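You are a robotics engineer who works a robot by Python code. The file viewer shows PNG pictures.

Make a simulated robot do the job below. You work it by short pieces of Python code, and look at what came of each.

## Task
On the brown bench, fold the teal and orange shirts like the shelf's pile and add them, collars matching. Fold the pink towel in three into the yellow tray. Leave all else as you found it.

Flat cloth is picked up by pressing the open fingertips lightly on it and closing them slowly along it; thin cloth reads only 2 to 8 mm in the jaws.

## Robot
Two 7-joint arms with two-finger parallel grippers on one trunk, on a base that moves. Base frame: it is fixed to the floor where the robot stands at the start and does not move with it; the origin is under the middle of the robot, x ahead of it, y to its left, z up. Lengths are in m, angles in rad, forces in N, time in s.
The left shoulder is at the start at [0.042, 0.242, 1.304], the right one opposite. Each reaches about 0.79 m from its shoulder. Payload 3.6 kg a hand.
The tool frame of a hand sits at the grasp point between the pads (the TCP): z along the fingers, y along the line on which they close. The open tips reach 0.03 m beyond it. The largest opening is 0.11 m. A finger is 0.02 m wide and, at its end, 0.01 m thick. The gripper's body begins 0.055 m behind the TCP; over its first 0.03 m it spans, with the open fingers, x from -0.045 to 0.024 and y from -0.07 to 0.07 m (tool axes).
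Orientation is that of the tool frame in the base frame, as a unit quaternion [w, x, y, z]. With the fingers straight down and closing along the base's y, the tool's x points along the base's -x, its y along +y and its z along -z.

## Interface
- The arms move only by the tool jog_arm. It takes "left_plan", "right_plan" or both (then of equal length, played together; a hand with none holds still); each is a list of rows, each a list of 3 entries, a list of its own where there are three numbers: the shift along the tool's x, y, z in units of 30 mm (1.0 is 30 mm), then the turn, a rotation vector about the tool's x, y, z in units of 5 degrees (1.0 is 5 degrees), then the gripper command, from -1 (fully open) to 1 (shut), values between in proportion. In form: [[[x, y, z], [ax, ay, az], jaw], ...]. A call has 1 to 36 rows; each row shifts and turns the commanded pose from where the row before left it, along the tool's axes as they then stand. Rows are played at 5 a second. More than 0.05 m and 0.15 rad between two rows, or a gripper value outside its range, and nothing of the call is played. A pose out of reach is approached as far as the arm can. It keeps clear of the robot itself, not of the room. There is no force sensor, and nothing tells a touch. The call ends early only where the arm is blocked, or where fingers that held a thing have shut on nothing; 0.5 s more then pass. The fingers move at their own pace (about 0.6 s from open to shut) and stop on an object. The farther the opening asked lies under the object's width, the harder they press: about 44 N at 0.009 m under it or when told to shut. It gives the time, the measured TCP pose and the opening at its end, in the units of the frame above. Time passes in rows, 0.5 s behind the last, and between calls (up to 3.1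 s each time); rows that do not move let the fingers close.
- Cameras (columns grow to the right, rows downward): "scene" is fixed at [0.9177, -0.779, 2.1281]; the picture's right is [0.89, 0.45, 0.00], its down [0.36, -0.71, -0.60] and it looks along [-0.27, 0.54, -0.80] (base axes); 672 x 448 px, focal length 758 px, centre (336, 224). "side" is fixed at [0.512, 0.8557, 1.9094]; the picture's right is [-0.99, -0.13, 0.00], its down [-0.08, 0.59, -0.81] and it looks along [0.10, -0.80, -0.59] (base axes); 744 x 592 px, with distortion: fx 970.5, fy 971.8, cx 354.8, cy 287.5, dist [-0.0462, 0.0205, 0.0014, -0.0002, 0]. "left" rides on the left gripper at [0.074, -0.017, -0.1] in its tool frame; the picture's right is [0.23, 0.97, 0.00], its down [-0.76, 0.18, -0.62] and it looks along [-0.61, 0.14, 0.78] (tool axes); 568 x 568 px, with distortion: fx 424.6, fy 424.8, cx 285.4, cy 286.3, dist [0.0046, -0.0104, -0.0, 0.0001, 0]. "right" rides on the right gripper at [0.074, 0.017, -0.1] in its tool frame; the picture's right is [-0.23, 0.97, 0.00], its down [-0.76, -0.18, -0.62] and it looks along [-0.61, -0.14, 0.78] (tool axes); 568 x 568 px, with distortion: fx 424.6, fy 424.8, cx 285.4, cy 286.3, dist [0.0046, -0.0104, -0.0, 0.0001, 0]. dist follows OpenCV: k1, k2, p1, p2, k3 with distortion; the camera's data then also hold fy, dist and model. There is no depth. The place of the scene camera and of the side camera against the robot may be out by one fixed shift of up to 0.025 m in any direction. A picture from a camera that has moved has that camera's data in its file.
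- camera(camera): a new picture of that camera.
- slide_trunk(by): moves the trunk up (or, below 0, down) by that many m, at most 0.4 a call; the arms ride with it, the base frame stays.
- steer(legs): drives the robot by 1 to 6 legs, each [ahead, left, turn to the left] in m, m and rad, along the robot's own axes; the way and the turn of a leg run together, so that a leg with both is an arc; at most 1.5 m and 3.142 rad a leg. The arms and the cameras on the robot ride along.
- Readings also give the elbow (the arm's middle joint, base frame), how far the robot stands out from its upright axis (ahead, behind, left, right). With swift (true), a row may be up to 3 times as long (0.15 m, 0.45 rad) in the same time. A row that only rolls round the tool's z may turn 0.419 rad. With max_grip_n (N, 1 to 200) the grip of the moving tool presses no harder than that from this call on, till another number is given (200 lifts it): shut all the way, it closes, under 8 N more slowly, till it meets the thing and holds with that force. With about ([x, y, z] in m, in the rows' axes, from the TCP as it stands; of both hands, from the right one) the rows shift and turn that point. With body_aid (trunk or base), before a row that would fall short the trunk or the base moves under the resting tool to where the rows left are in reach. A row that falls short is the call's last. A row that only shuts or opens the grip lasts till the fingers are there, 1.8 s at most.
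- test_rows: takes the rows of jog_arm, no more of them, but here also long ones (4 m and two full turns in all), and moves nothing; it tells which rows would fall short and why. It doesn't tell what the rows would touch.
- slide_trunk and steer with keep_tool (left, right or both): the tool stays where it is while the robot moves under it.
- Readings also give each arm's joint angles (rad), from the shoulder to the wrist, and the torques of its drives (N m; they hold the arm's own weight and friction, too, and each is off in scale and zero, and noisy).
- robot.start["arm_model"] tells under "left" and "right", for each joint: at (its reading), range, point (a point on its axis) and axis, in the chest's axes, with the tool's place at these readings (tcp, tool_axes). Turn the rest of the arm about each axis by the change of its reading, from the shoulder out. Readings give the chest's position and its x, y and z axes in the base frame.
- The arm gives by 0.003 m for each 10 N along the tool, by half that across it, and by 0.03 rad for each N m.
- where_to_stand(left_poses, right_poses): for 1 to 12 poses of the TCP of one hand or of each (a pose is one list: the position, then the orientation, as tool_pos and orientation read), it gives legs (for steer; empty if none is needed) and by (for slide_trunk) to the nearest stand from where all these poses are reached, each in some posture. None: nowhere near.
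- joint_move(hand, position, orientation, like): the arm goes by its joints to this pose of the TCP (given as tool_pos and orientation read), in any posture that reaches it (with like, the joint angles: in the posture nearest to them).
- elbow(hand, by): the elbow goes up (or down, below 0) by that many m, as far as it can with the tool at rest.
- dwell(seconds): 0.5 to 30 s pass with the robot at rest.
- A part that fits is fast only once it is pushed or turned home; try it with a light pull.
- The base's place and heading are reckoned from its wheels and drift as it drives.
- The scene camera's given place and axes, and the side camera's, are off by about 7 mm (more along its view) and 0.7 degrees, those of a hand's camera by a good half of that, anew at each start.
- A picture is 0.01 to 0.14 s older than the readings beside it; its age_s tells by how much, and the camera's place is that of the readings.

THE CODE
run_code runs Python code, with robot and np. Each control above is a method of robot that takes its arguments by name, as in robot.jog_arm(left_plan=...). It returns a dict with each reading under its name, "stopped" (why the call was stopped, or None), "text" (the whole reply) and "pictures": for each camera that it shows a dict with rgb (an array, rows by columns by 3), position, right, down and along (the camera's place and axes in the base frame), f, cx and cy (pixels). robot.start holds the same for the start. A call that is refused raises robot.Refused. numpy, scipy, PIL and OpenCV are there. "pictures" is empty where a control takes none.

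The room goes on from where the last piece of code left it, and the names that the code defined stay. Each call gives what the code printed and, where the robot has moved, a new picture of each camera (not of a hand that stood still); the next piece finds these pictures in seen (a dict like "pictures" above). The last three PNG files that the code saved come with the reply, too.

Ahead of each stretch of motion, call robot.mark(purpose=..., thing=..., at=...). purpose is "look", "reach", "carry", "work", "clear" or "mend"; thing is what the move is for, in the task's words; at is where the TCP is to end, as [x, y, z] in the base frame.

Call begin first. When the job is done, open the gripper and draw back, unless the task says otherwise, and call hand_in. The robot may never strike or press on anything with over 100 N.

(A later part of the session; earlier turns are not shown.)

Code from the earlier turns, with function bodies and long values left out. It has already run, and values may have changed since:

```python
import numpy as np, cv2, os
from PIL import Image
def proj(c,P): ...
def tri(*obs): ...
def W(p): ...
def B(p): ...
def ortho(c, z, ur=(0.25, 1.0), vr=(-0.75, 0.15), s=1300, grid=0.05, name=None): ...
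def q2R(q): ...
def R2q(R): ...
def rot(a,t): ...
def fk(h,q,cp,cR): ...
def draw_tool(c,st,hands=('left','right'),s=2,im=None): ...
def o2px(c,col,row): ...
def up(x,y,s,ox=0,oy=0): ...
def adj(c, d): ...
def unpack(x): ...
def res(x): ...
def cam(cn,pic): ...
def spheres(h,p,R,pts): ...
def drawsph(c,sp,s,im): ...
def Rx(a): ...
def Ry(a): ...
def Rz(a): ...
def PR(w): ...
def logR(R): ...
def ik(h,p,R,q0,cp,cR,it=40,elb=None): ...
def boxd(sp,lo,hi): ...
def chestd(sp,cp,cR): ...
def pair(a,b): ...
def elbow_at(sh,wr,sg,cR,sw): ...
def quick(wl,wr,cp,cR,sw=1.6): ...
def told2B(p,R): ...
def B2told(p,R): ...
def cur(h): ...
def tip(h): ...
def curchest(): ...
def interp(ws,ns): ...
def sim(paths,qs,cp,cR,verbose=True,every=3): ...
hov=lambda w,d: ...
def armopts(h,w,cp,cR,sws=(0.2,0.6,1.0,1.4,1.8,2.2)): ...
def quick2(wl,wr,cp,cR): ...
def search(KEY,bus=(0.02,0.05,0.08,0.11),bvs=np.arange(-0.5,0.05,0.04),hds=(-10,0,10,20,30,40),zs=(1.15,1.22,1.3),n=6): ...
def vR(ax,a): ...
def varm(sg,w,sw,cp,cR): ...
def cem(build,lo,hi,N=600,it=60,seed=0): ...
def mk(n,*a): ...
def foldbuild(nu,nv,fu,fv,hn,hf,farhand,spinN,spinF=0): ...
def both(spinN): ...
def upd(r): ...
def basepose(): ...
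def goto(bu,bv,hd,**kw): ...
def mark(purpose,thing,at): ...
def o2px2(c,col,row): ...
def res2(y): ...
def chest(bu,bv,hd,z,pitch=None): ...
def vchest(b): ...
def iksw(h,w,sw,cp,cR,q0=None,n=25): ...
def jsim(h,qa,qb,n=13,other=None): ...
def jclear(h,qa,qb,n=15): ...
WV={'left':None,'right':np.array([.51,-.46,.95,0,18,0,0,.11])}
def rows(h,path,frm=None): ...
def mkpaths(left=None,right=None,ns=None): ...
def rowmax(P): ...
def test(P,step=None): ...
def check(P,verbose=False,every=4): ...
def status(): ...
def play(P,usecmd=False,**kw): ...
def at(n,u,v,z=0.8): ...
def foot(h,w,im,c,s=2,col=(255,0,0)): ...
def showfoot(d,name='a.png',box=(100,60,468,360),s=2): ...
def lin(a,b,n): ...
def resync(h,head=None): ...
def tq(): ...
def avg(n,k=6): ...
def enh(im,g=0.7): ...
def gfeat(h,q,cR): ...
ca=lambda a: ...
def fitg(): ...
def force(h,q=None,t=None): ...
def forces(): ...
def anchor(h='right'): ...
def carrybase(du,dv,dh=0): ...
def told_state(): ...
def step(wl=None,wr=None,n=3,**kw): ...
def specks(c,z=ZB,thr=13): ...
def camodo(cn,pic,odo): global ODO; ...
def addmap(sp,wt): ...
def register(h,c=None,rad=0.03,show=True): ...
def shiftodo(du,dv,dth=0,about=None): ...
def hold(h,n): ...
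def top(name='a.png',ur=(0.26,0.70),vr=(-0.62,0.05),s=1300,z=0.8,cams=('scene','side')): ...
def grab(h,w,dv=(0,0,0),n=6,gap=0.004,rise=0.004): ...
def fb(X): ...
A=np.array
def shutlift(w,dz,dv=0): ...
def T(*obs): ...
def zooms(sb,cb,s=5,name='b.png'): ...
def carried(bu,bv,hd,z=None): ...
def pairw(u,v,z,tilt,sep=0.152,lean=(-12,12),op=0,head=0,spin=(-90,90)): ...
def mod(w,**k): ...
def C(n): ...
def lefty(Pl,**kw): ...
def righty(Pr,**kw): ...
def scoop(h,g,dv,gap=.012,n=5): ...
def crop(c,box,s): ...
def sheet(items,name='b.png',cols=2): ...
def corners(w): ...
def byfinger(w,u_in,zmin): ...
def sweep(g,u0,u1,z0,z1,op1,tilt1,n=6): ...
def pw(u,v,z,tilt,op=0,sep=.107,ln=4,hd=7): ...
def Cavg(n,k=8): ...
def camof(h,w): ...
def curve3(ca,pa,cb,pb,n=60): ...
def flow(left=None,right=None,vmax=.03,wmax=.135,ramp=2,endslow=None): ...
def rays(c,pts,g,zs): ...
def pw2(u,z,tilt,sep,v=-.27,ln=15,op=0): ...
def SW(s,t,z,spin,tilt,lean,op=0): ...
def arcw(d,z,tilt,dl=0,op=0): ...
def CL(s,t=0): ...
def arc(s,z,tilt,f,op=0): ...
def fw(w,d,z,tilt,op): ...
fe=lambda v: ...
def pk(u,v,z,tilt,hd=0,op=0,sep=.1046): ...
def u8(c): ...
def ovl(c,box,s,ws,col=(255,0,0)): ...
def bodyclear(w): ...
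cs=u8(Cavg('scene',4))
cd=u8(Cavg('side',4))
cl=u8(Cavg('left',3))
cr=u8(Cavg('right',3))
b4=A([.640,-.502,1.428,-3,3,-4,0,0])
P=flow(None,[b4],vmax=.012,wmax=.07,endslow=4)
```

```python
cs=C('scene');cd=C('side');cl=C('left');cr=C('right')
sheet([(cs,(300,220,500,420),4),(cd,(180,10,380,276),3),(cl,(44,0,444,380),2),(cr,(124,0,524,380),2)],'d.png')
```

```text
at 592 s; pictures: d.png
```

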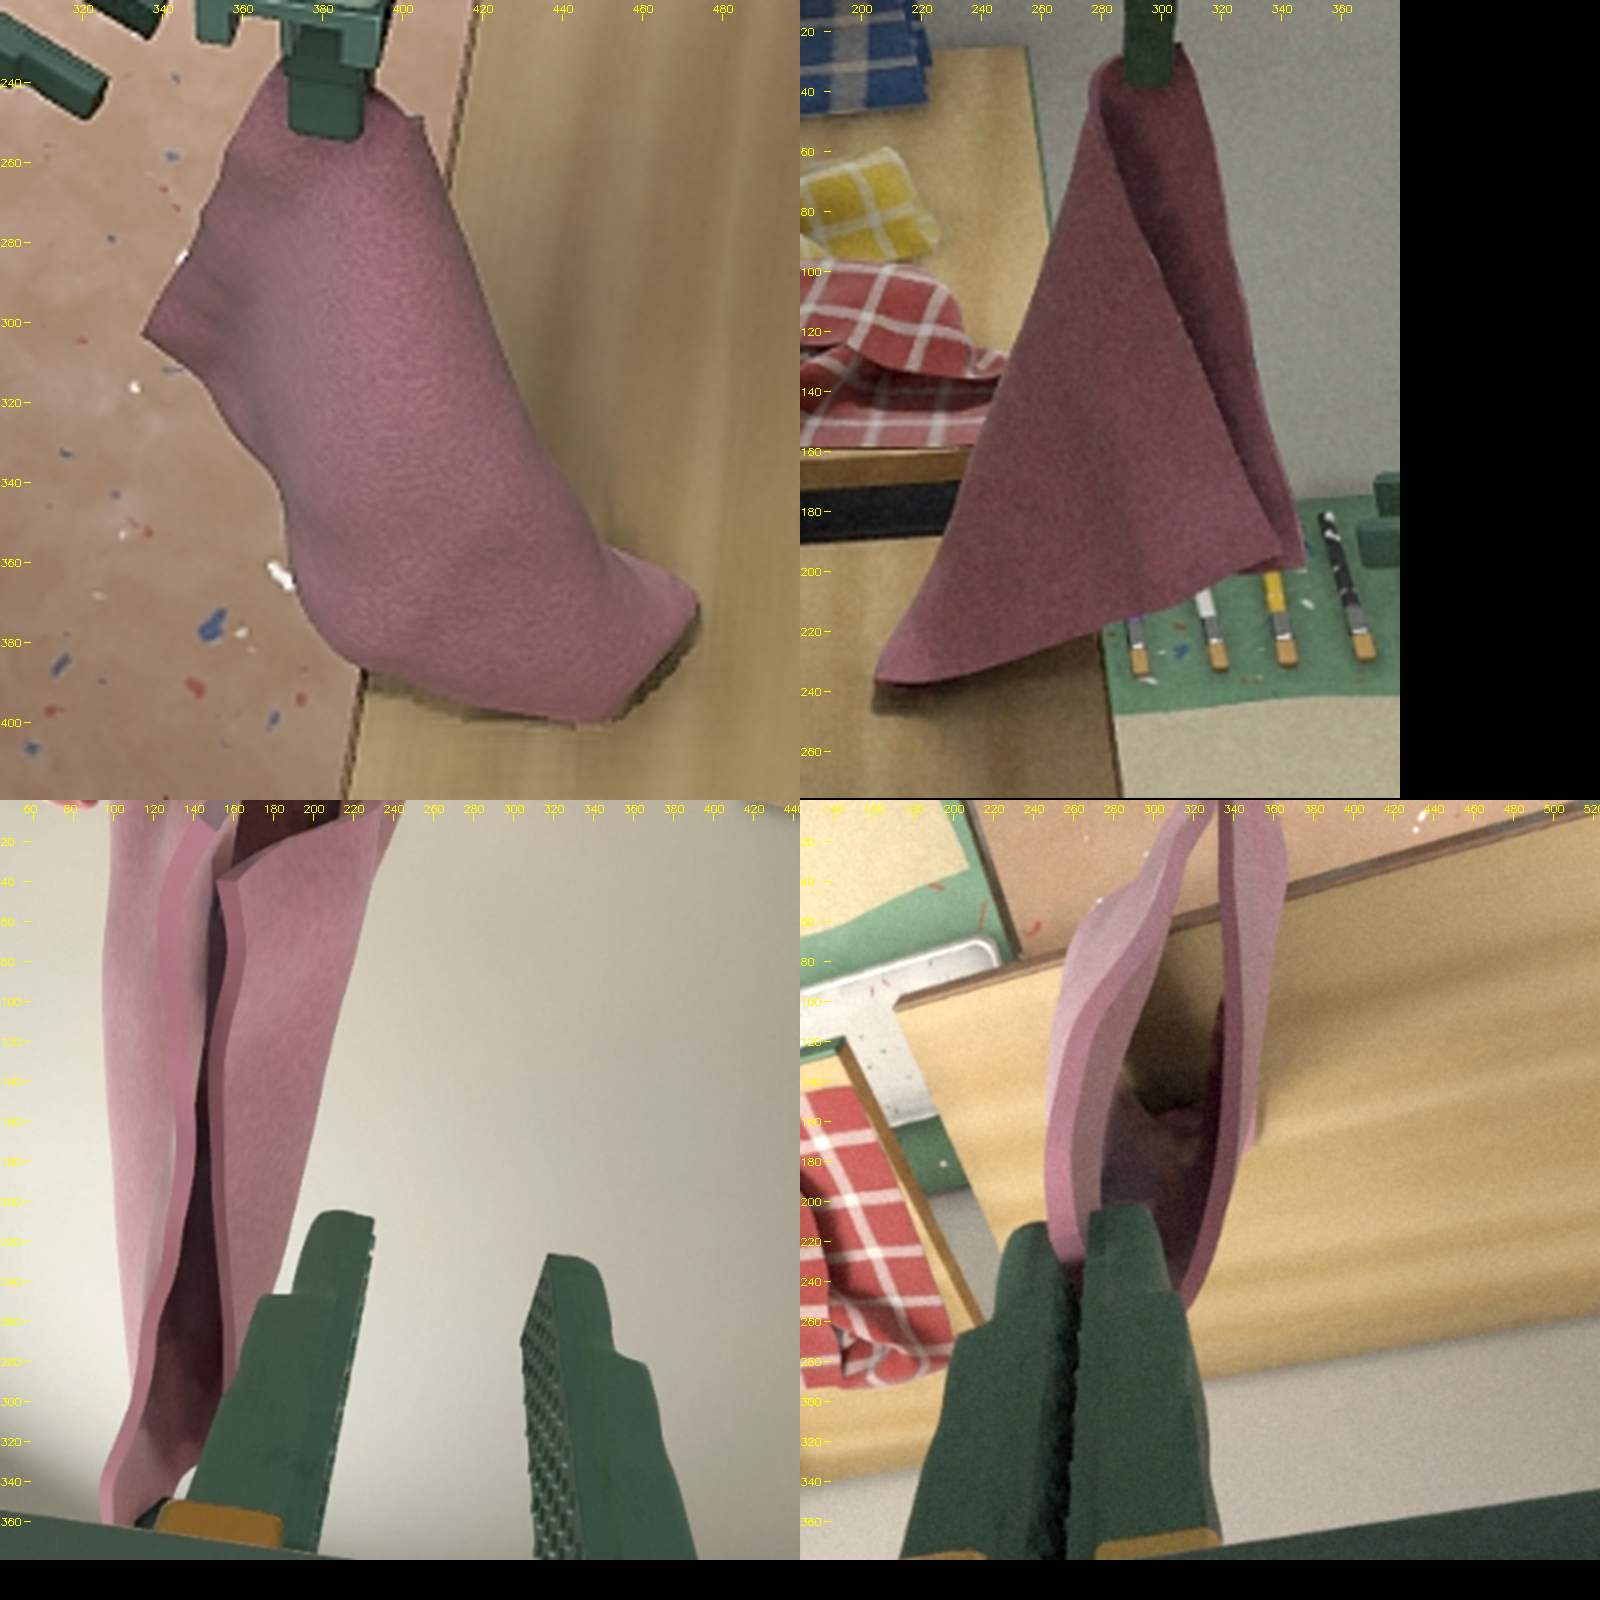

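```python
cs=u8(Cavg('scene',4));cd=u8(Cavg('side',4));cl=u8(Cavg('left',3));cr=u8(Cavg('right',3))
print('edge2')
E2=curve3(cl,[(157,40),(161,70),(157,105),(152,145),(153,200),(158,270)],cd,[(339,194),(330,172),(320,148),(305,110),(290,75),(280,50)])
print('edge1')
E1=curve3(cl,[(146,12),(129,45),(128,85),(136,150),(133,200),(118,270),(98,340)],cd,[(348,198),(343,180),(333,145),(325,105),(317,60),(308,28)])
print('edge3')
E3=curve3(cl,[(160,37),(180,23),(205,12),(228,3)],cd,[(339,194),(322,201),(305,211),(270,222),(235,234),(210,238)])
print(proj(cr,W(E2)).round(),proj(cr,W(E1)).round())
```

```text
edge2
(157, 40) [336. 188.] [ 0.595 -0.46   1.217] [0.0003, 0.0003]
(161, 70) [334. 182.] [ 0.599 -0.459  1.228] [0.0001, 0.0001]
(157, 105) [329. 171.] [ 0.605 -0.464  1.243] [0.0002, 0.0002]
(152, 145) [323. 156.] [ 0.612 -0.469  1.263] [0.0001, 0.0001]
(153, 200) [315. 135.] [ 0.623 -0.472  1.295] [0.0005, 0.0005]
(158, 270) [300.  98.] [ 0.641 -0.476  1.348] [0.0002, 0.0002]
edge1
(146, 12) [347. 194.] [ 0.581 -0.456  1.208] [0.0002, 0.0002]
(129, 45) [344. 184.] [ 0.584 -0.465  1.22 ] [0.0003, 0.0003]
(128, 85) [341. 174.] [ 0.588 -0.467  1.235] [0.0004, 0.0004]
(136, 150) [336. 157.] [ 0.595 -0.466  1.263] [0.0, 0.0]
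(133, 200) [332. 138.] [ 0.6  -0.47  1.29] [0.0001, 0.0001]
(118, 270) [324. 102.] [ 0.608 -0.482  1.337] [0.0001, 0.0001]
(98, 340) [314.  49.] [ 0.619 -0.504  1.403] [0.0002, 0.0002]
edge3
(160, 37) [339. 194.] [ 0.592 -0.455  1.213] [0.0025, 0.0025]
(180, 23) [334. 196.] [ 0.599 -0.453  1.209] [0.0002, 0.0002]
(205, 12) [321. 202.] [ 0.618 -0.452  1.202] [0.0, 0.0]
(228, 3) [311. 208.] [ 0.633 -0.449  1.195] [0.0002, 0.0002]
[[334. -36.]
 [337. -28.]
 [333. -11.]
 [327.  14.]
 [328.  49.]
 [331. 124.]] [[334. -67.]
 [323. -56.]
 [321. -45.]
 [326. -24.]
 [322.  -1.]
 [302.  47.]
 [249. 147.]]
at 592 s; pictures: none, as the robot has not moved
```

```python
def lpose(s,l,z,hd,tilt,op,spin=0):
    a=np.radians(hd);ax=A([np.cos(a),np.sin(a)]);lt=A([-np.sin(a),np.cos(a)]);p=s*ax+(l+op/2)*lt
    return A([p[0],p[1],z,spin,tilt,0,hd,op])
en0=lpose(.742,-.166,1.360,-25,70,.04);en1=lpose(.80,-.166,1.339,-25,70,.04)
fin=A([.617,-.452,1.219,0,68,0,0,.03])
print(en0.round(3),en1.round(3))
P=flow([A([.572,-.425,1.325,0,74,0,-23,.037]),en0],None,vmax=.022)
Pt={'left':np.vstack([P['left'],lin(en0,en1,3),lin(en1,fin,6)])}
check(Pt,True,3)
mark('reach','pink towel',fin[:3])
r=play(P,usecmd=True)
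cl=u8(Cavg('left',3));cr=u8(Cavg('right',3))
Image.fromarray(np.hstack([ovl(cl,(100,0,400,380),2,[en1]),ovl(cr,(200,0,500,380),2,[WV['left'],en1])])).save('d.png')
```

```text
[  0.611  -0.446   1.36    0.     70.      0.    -25.      0.04 ] [  0.663  -0.47    1.339   0.     70.      0.    -25.      0.04 ]
0  l q[ 0.5  0.3 -1.   2.1 -0.1 -1.3  1.3] e0.000 el[ 0.26 -0.06  1.22] d0.35
3  l q[ 0.6  0.2 -1.   2.1  0.2 -1.5  1.2] e0.000 el[ 0.29 -0.1   1.23] d0.36
6  l q[ 0.8  0.1 -0.9  1.9  0.4 -1.5  1.1] e0.000 el[ 0.33 -0.14  1.27] d0.39
9  l q[ 0.8  0.  -0.9  1.7  0.4 -1.4  1.1] e0.000 el[ 0.34 -0.15  1.28] d0.43
12  l q[ 0.7 -0.  -0.9  1.6  0.2 -1.4  1.2] e0.000 el[ 0.32 -0.17  1.26] d0.45
15  l q[ 0.6 -0.1 -1.   1.5 -0.1 -1.5  1.4] e0.000 el[ 0.29 -0.2   1.24] d0.47
16  l q[ 0.6 -0.2 -1.   1.5 -0.2 -1.5  1.5] e0.000 el[ 0.27 -0.21  1.23] d0.48
close: {'pair': (0.064, 10), ('left', 'chest'): (0.01, 16)}
left tip [ 0.611  -0.4461  1.36  ] err mm [ 0.2 -0.2 -0.1] deg [-0.1 -0.1 -0. ] grip 0.0396 elbow [ 0.33 -0.14  1.27] q [0.78, 0.06, -0.89, 1.91, 0.44, -1.54, 1.1]
right tip [ 0.6406 -0.501   1.4277] err mm [ 0.4  1.  -0.3] deg [ 0.  -0.3  0.1] grip 0.0029 elbow [ 0.39 -0.65  1.61] q [2.02, 0.19, -1.88, 0.92, 2.64, -2.04, 1.41]
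t 594.5 chest [ 0.084 -0.373  1.483]
at 594 s; pictures: scene, left, side, d.png
```

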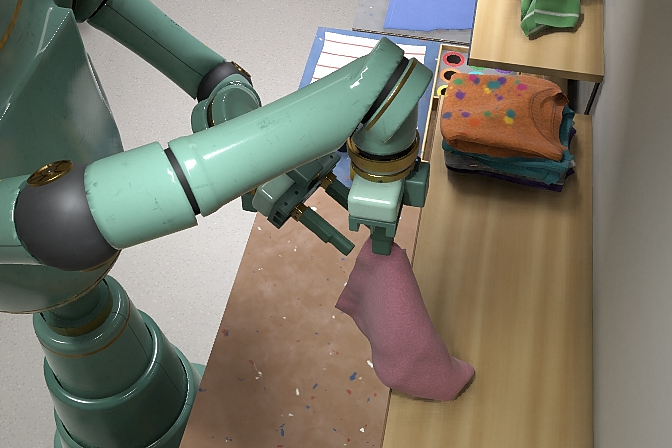

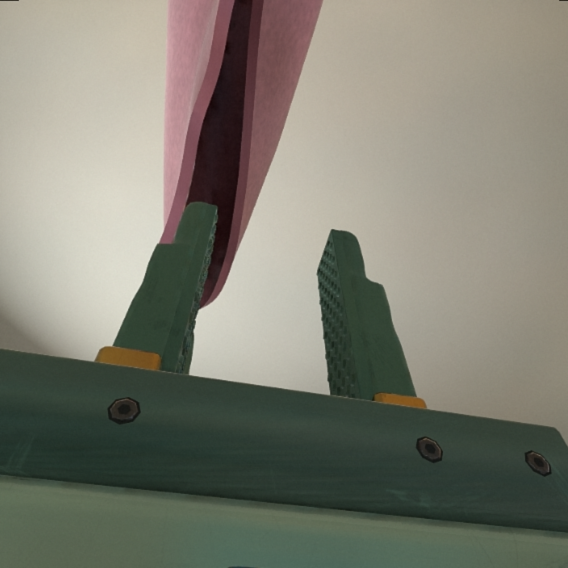

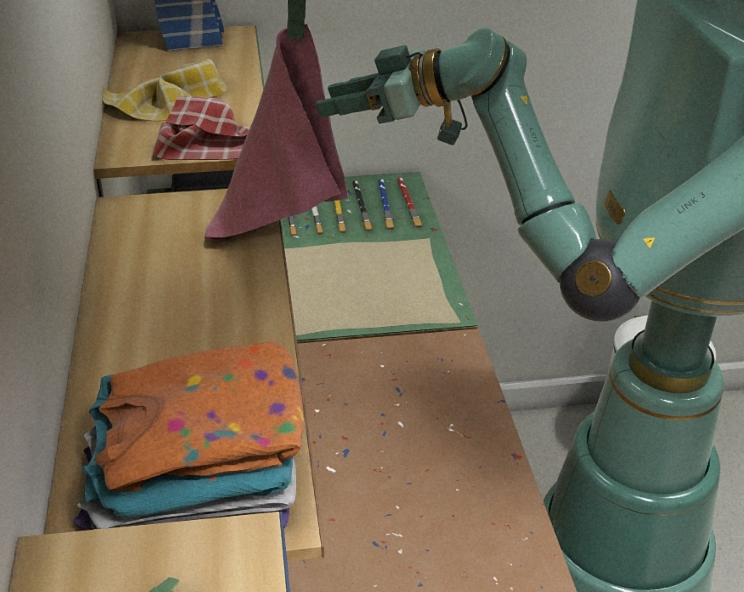

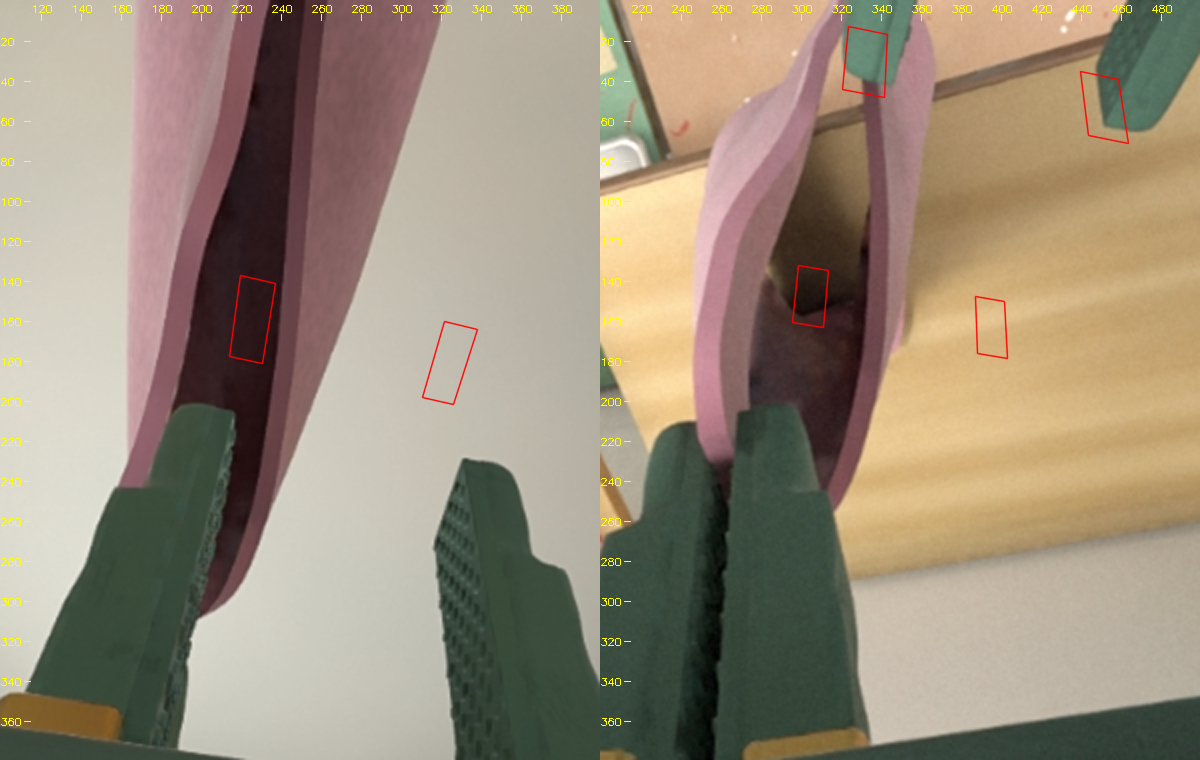

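```python
en1=lpose(.80,-.1675,1.339,-25,70,.04)
mid=lpose(.749,-.275,1.272,-17,69,.038);fin=lpose(.665,-.400,1.223,-7,68,.034)
a=np.radians(-7);e2=A([.599,-.459]);fin=lpose(e2@[np.cos(a),np.sin(a)]+.021,e2@[-np.sin(a),np.cos(a)]-.006,1.223,-7,68,.034)
print(mid.round(3),fin.round(3))
Pa=flow([en1],None,vmax=.016,ramp=1);sv=WV['left'].copy();WV['left']=en1.copy();Pb=flow([mid,fin],None,vmax=.014,ramp=1,endslow=2);WV['left']=sv
P={'left':np.vstack([Pa['left'],Pb['left']])};print(len(P['left']));check(P,True,4)
r=play(P,usecmd=True)
cl=u8(Cavg('left',2));cr=u8(Cavg('right',2));cd=u8(Cavg('side',3))
sheet([(cl,(100,0,400,380),2),(cd,(280,120,400,230),7)],'d.png')
```

```text
[  0.641  -0.464   1.272   0.     69.      0.    -17.      0.038] [ 0.621 -0.451  1.223  0.    68.     0.    -7.     0.034]
16
0  l q[ 0.8  0.1 -0.9  1.9  0.4 -1.5  1.1] e0.000 el[ 0.34 -0.14  1.27] d0.40
4  l q[ 0.9  0.  -0.9  1.6  0.4 -1.3  1.1] e0.000 el[ 0.35 -0.15  1.29] d0.45
8  l q[ 0.8 -0.  -1.   1.6  0.2 -1.3  1.2] e0.000 el[ 0.33 -0.16  1.27] d0.45
12  l q[ 0.6 -0.  -1.   1.6  0.  -1.4  1.3] e0.000 el[ 0.3  -0.17  1.24] d0.46
15  l q[ 0.6 -0.1 -1.   1.6 -0.1 -1.4  1.4] e0.000 el[ 0.28 -0.18  1.23] d0.47
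close: {'pair': (0.064, 4), ('left', 'chest'): (0.032, 15)}
left tip [ 0.6209 -0.4504  1.2225] err mm [-0.3  0.2 -0.5] deg [ 0.3 -0.1 -0.1] grip 0.0338 elbow [ 0.28 -0.18  1.23] q [0.57, -0.08, -1.0, 1.57, -0.1, -1.44, 1.4]
right tip [ 0.6403 -0.501   1.4278] err mm [ 0.2  1.  -0.2] deg [ 0.  -0.3  0.1] grip 0.0029 elbow [ 0.39 -0.65  1.61] q [2.02, 0.19, -1.88, 0.92, 2.64, -2.04, 1.41]
t 598.2 chest [ 0.084 -0.373  1.483]
at 598 s; pictures: scene, left, side, d.png
```

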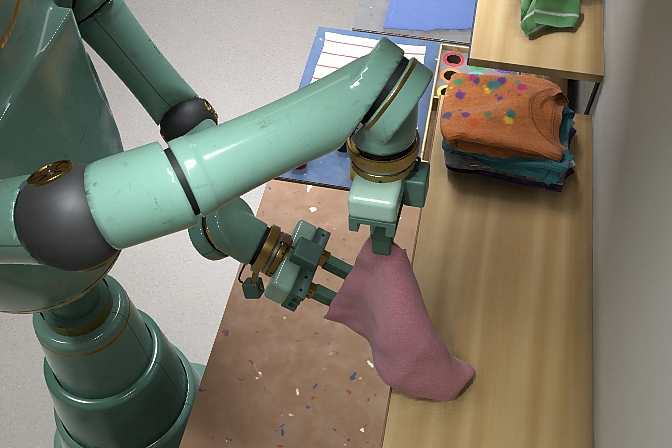

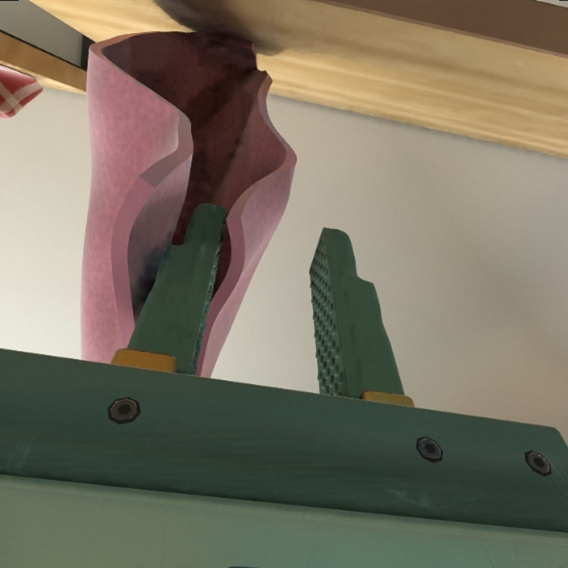

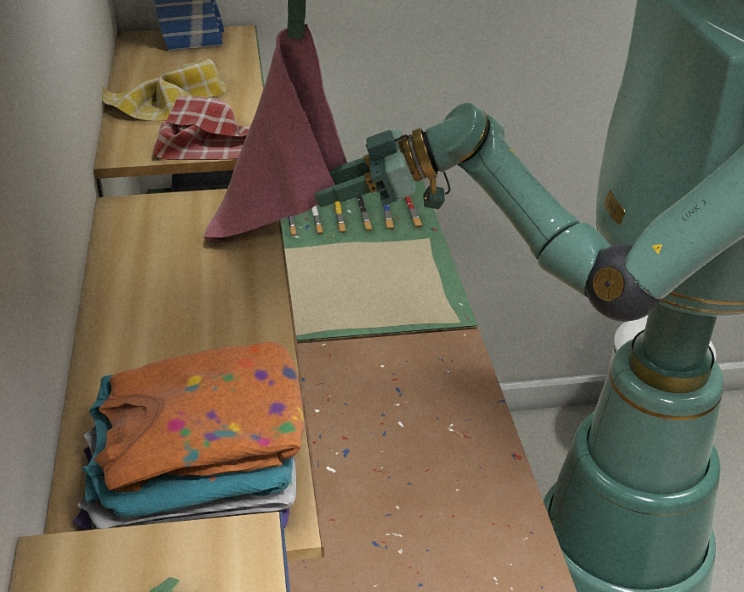

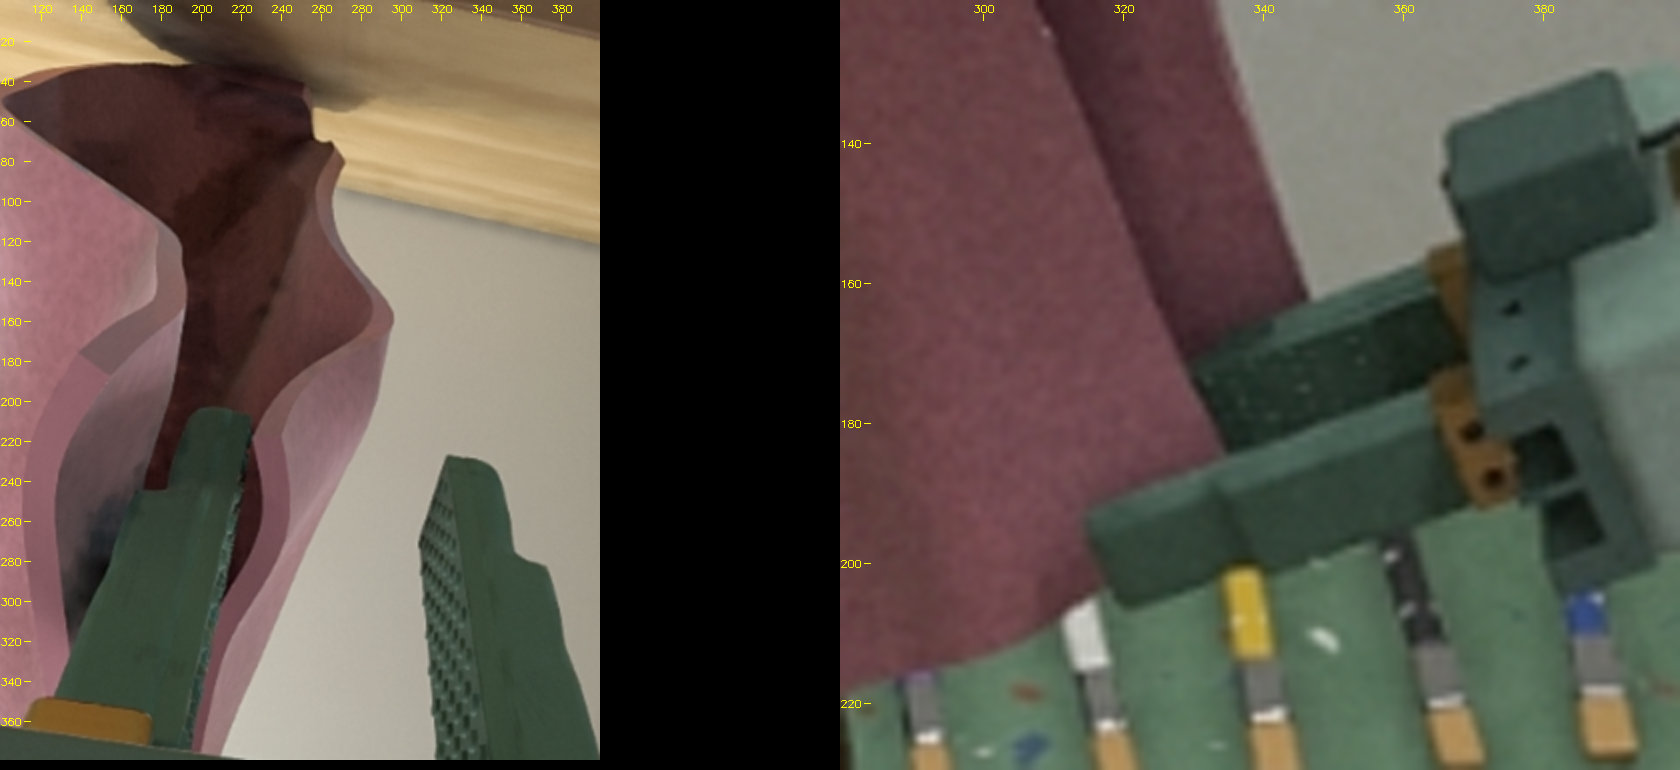

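```python
g=WV['left'];rays(cl,[(232,216),(237,250),(228,285)],g,[-.03,-.025,-.02,-.015])
E=curve3(cl,[(232,216),(237,250),(226,288)],cd,[(341,199),(335,185),(330,172),(320,148)])
print(((E-g[:3])@PR(g)[1]*1000).round(1), ((A([.593,-.459,1.213])-g[:3])@PR(g)[1]*1000).round(1))
```

```text
(232, 216) [[23.5, -14.9, -30.0], [20.7, -15.0, -25.0], [17.8, -15.1, -20.0], [15.0, -15.2, -15.0]]
(237, 250) [[13.0, -12.0, -30.0], [9.6, -11.9, -25.0], [6.3, -11.9, -20.0], [2.9, -11.8, -15.0]]
(228, 285) [[-0.2, -12.7, -30.0], [-4.2, -12.7, -25.0], [-8.2, -12.7, -20.0], [-12.2, -12.7, -15.0]]
(232, 216) [337. 189.] [ 0.595 -0.463  1.214] [0.0001, 0.0001]
(237, 250) [334. 184.] [ 0.598 -0.46   1.224] [0.0, 0.0]
(226, 288) [331. 174.] [ 0.603 -0.462  1.239] [0.0001, 0.0001]
[[ 17.8 -15.  -19.7]
 [  6.7 -11.9 -20.7]
 [ -8.6 -13.3 -21.5]] [ 19.4 -11.7 -21.2]
at 598 s; pictures: none, as the robot has not moved
```

```python
y=PR(g)[1][:,1];x=PR(g)[1][:,0]
e=g.copy();e[:3]+=-0.011*y+0.0015*x-0.001*PR(g)[1][:,2];e[7]=.012
P={'left':np.vstack([lin(g,e,3),[mod(e,op=0)]*2])}
r=play(P,usecmd=True)
cl=u8(Cavg('left',2));cd=u8(Cavg('side',3))
sheet([(cl,(100,0,400,380),2),(cd,(280,120,400,230),7)],'d.png')
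```

```text
left tip [ 0.6185 -0.4615  1.2211] err mm [ 0.1 -0.1 -0.8] deg [-0.   0.1 -0.1] grip 0.0032 elbow [ 0.28 -0.19  1.23] q [0.57, -0.11, -1.01, 1.54, -0.12, -1.44, 1.41]
right tip [ 0.6403 -0.501   1.4277] err mm [ 0.2  1.  -0.3] deg [ 0.  -0.3  0.1] grip 0.0029 elbow [ 0.39 -0.65  1.61] q [2.02, 0.19, -1.88, 0.92, 2.64, -2.04, 1.41]
t 601.3 chest [ 0.084 -0.373  1.483]
at 601 s; pictures: scene, left, side, d.png
```

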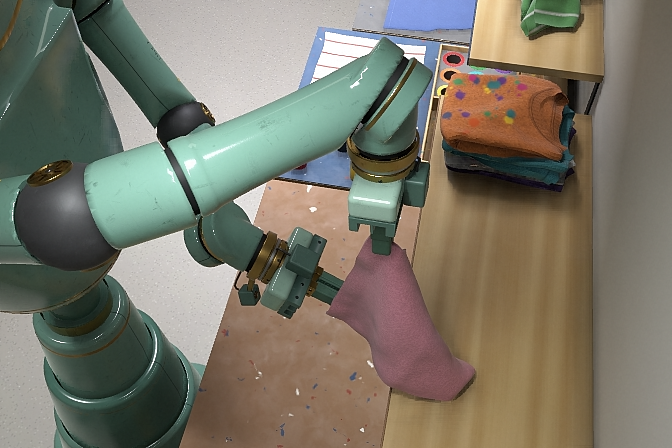

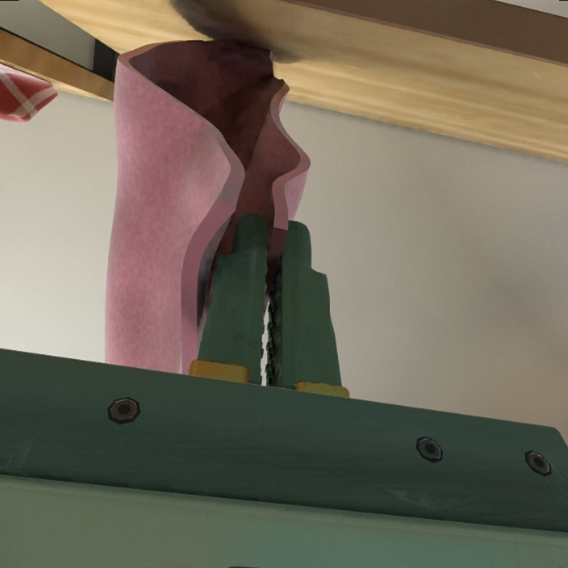

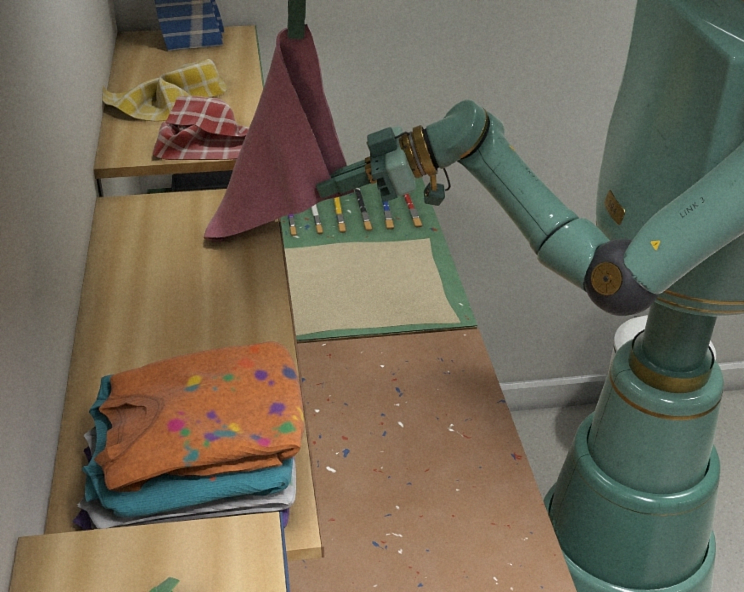

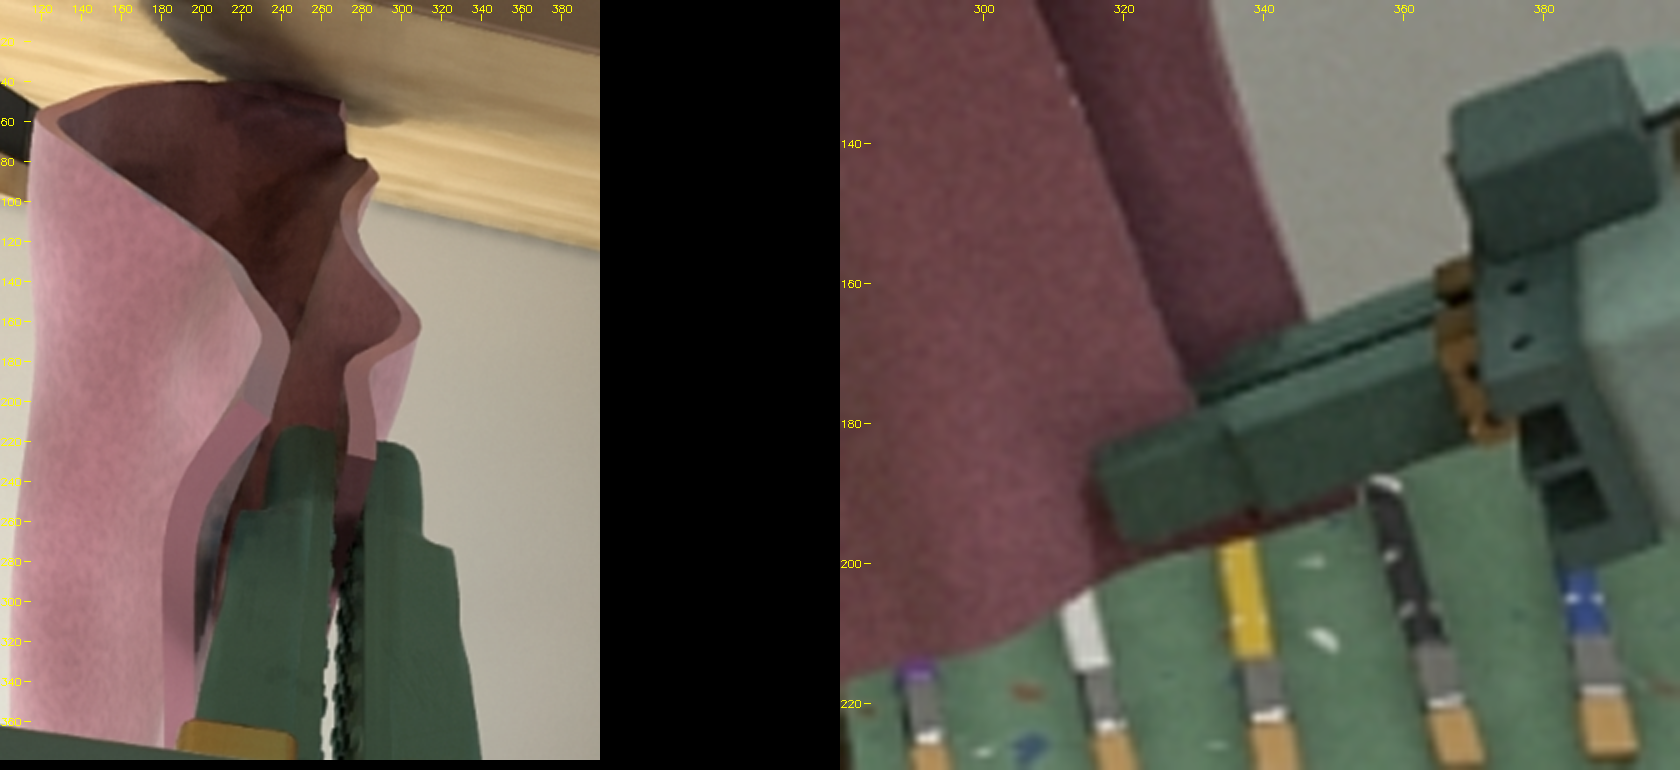

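```python
VT=-0.35
def tw(u,z,tilt,sep,v=None,ln=0,op=0,hd=0):
    v=VT if v is None else v
    return A([u,v+sep/2,z,-90,tilt,-ln,-hd,op]),A([u,v-sep/2,z,90,tilt,ln,hd,op])
fL,fR=tw(.50,1.41,15,.228)
lw=[A([.605,-.395,1.235,-22,62,-2,-6,0]),A([.565,-.31,1.295,-55,45,-4,-4,0]),fL]
rw=[A([.622,-.497,1.428,22,6,-3,0,0]),A([.575,-.483,1.424,55,12,-1,0,0]),fR]
P=flow(lw,rw,vmax=.02,wmax=.1,endslow=5)
def edgept(w): p,R=PR(w);return w[:3]-0.018*R[:,2]
print(len(P['left']),np.round([np.linalg.norm(edgept(a)-edgept(b)) for a,b in zip(P['left'],P['right'])],3))
check(P,True,3);test(P)
```

```text
22 [0.225 0.226 0.227 0.228 0.229 0.23  0.229 0.227 0.225 0.223 0.222 0.22  0.219 0.219 0.219 0.22  0.221 0.223 0.225 0.226 0.227 0.228]
0  l q[ 0.6 -0.1 -1.   1.6 -0.1 -1.4  1.4] e0.000 el[ 0.28 -0.19  1.23] d0.47 r q[ 2.   0.2 -1.9  0.9  2.6 -2.   1.4] e0.000 el[ 0.39 -0.65  1.61] d0.56
3  l q[ 0.6  0.  -1.   1.7  0.1 -1.6  1.2] e0.000 el[ 0.29 -0.15  1.23] d0.43 r q[ 2.   0.3 -1.8  1.1  2.6 -2.   1.2] e0.000 el[ 0.39 -0.67  1.61] d0.55
6  l q[ 0.6  0.1 -0.9  1.9  0.3 -1.8  0.9] e0.000 el[ 0.29 -0.12  1.23] d0.40 r q[ 2.   0.3 -1.7  1.2  2.5 -2.   1. ] e0.000 el[ 0.38 -0.69  1.6 ] d0.52
9  l q[ 0.6  0.2 -0.8  2.1  0.7 -2.1  0.7] e0.000 el[ 0.3  -0.1   1.24] d0.36 r q[ 2.   0.4 -1.7  1.4  2.4 -2.   0.8] e0.000 el[ 0.38 -0.71  1.6 ] d0.49
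12  l q[ 0.6  0.  -0.5  2.1  1.3 -2.7  0.7] e0.000 el[ 0.31 -0.14  1.25] d0.34 r q[ 2.   0.5 -1.6  1.6  2.4 -2.   0.7] e0.000 el[ 0.38 -0.73  1.59] d0.46
15  l q[ 1.1  0.4 -0.8  2.1  2.1 -2.8  1.1] e0.000 el[ 0.38 -0.03  1.37] d0.35 r q[ 1.9  0.5 -1.6  1.7  2.3 -2.   0.6] e0.000 el[ 0.37 -0.74  1.59] d0.43
18  l q[ 1.4  0.5 -0.9  2.   2.5 -2.8  1. ] e0.000 el[0.39 0.   1.45] d0.37 r q[ 1.9  0.5 -1.5  1.9  2.3 -2.   0.5] e0.000 el[ 0.37 -0.74  1.58] d0.41
21  l q[ 1.5  0.5 -1.   2.   2.6 -2.8  1. ] e0.000 el[0.39 0.01 1.48] d0.38 r q[ 1.9  0.5 -1.5  1.9  2.3 -2.   0.5] e0.000 el[ 0.37 -0.74  1.58] d0.40
close: {('left', 'chest'): (0.028, 0)}
test (step 1): every row is in reach {'left': (np.float64(0.019), np.float64(0.1)), 'right': (np.float64(0.01), np.float64(0.1))}
at 601 s; pictures: scene, side
```

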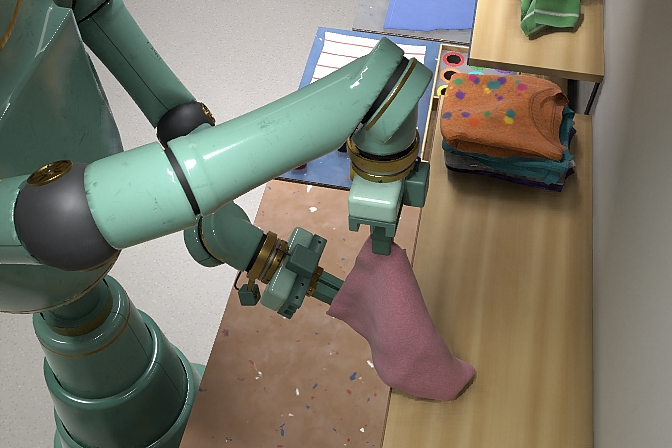

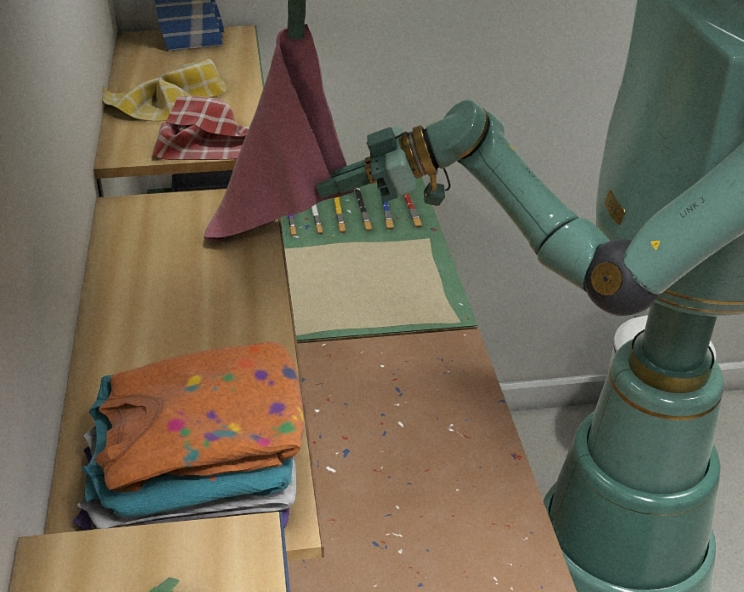

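```python
fL,fR=tw(.52,1.37,28,.228)
lw=[A([.607,-.395,1.228,-22,63,-2,-6,0]),A([.572,-.31,1.275,-55,50,-4,-4,0]),fL]
rw=[A([.625,-.497,1.422,22,9,-3,0,0]),A([.583,-.483,1.404,55,19,-1,0,0]),fR]
P=flow(lw,rw,vmax=.02,wmax=.1,endslow=5)
print(len(P['left']),np.round([np.linalg.norm(edgept(a)-edgept(b)) for a,b in zip(P['left'],P['right'])],3))
check(P,True,4)
mark('carry','pink towel',[.52,VT,1.37])
r=play(P,usecmd=True)
```

```text
22 [0.225 0.226 0.227 0.228 0.229 0.231 0.231 0.229 0.227 0.225 0.223 0.221 0.22  0.219 0.219 0.219 0.22  0.222 0.224 0.226 0.227 0.228]
0  l q[ 0.6 -0.1 -1.   1.6 -0.1 -1.4  1.4] e0.000 el[ 0.28 -0.19  1.23] d0.47 r q[ 2.   0.2 -1.9  0.9  2.6 -2.   1.4] e0.000 el[ 0.39 -0.65  1.61] d0.56
4  l q[ 0.6  0.1 -1.   1.8  0.1 -1.6  1.1] e0.000 el[ 0.29 -0.14  1.23] d0.43 r q[ 2.   0.3 -1.8  1.2  2.5 -2.   1.1] e0.000 el[ 0.39 -0.68  1.6 ] d0.53
8  l q[ 0.6  0.2 -0.9  2.   0.4 -1.8  0.8] e0.000 el[ 0.3  -0.09  1.24] d0.38 r q[ 2.   0.4 -1.7  1.4  2.3 -1.9  0.9] e0.000 el[ 0.38 -0.71  1.59] d0.49
12  l q[ 0.7  0.3 -0.8  2.1  0.9 -2.2  0.6] e0.000 el[ 0.31 -0.07  1.25] d0.34 r q[ 1.9  0.5 -1.6  1.7  2.1 -1.8  0.7] e0.000 el[ 0.37 -0.74  1.58] d0.44
16  l q[ 0.9  0.4 -0.7  2.2  1.9 -2.9  0.9] e0.000 el[ 0.35 -0.04  1.32] d0.33 r q[ 1.9  0.5 -1.6  1.9  2.  -1.8  0.6] e0.000 el[ 0.37 -0.75  1.57] d0.39
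20  l q[ 1.2  0.5 -0.9  2.1  2.2 -2.8  0.9] e0.000 el[0.38 0.   1.4 ] d0.34 r q[ 1.9  0.5 -1.6  2.1  1.9 -1.8  0.6] e0.000 el[ 0.37 -0.75  1.56] d0.36
21  l q[ 1.2  0.5 -0.9  2.1  2.3 -2.8  0.9] e0.000 el[0.38 0.   1.41] d0.34 r q[ 1.9  0.5 -1.6  2.1  1.9 -1.8  0.6] e0.000 el[ 0.37 -0.75  1.56] d0.36
close: {('left', 'chest'): (0.028, 0)}
left tip [ 0.5198 -0.2371  1.3699] err mm [-0.3 -1.  -0.1] deg [-0.2 -0.1  0. ] grip 0.0032 elbow [0.37 0.02 1.43] q [1.34, 0.58, -1.02, 2.14, 2.12, -2.54, 0.75]
right tip [ 0.5203 -0.4633  1.3693] err mm [ 0.4  0.6 -0.7] deg [0.1 0.1 0. ] grip 0.0029 elbow [ 0.37 -0.75  1.56] q [1.86, 0.54, -1.6, 2.07, 1.94, -1.86, 0.55]
t 606.2 chest [ 0.084 -0.373  1.483]
at 606 s; pictures: scene, right, left, side
```

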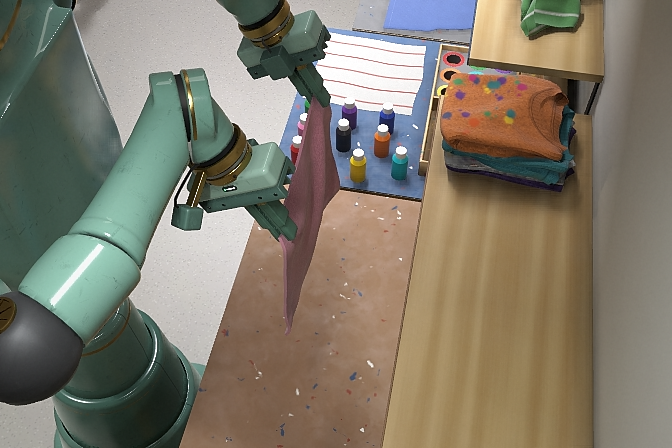

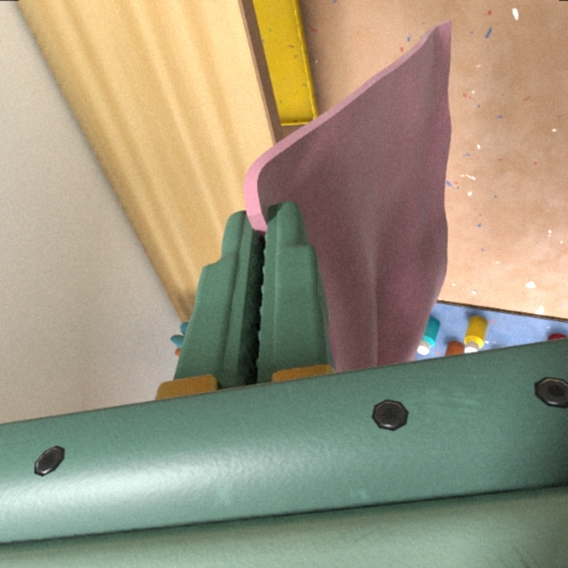

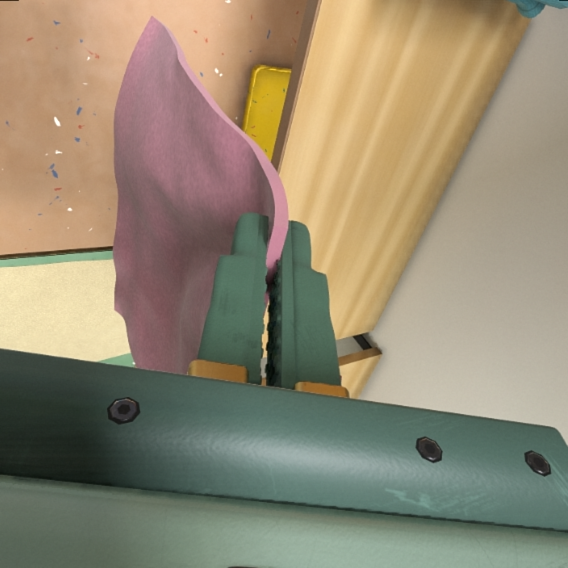

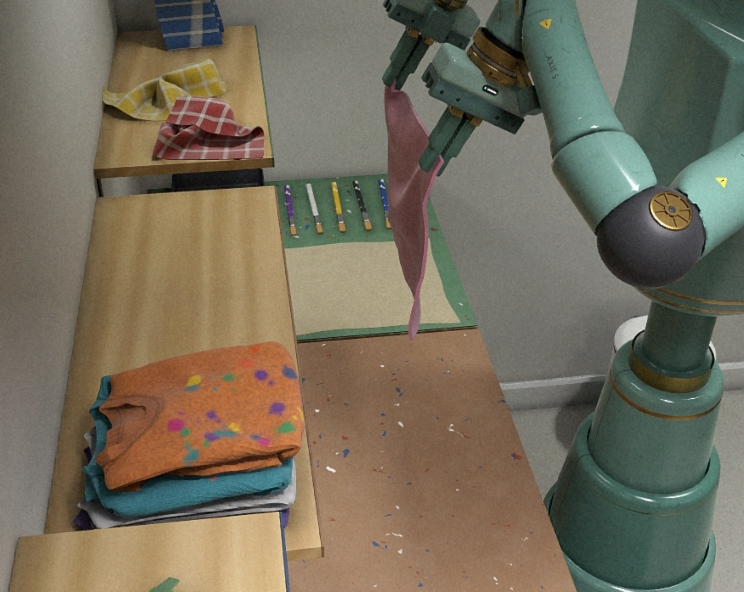

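```python
cs=C('scene');cd=C('side');cl=C('left');cr=C('right')
sheet([(cs,(200,120,460,400),3),(cd,(300,40,560,400),2),(cl,(84,0,484,380),2),(cr,(84,0,484,380),2)],'d.png')
```

```text
at 608 s; pictures: d.png
```

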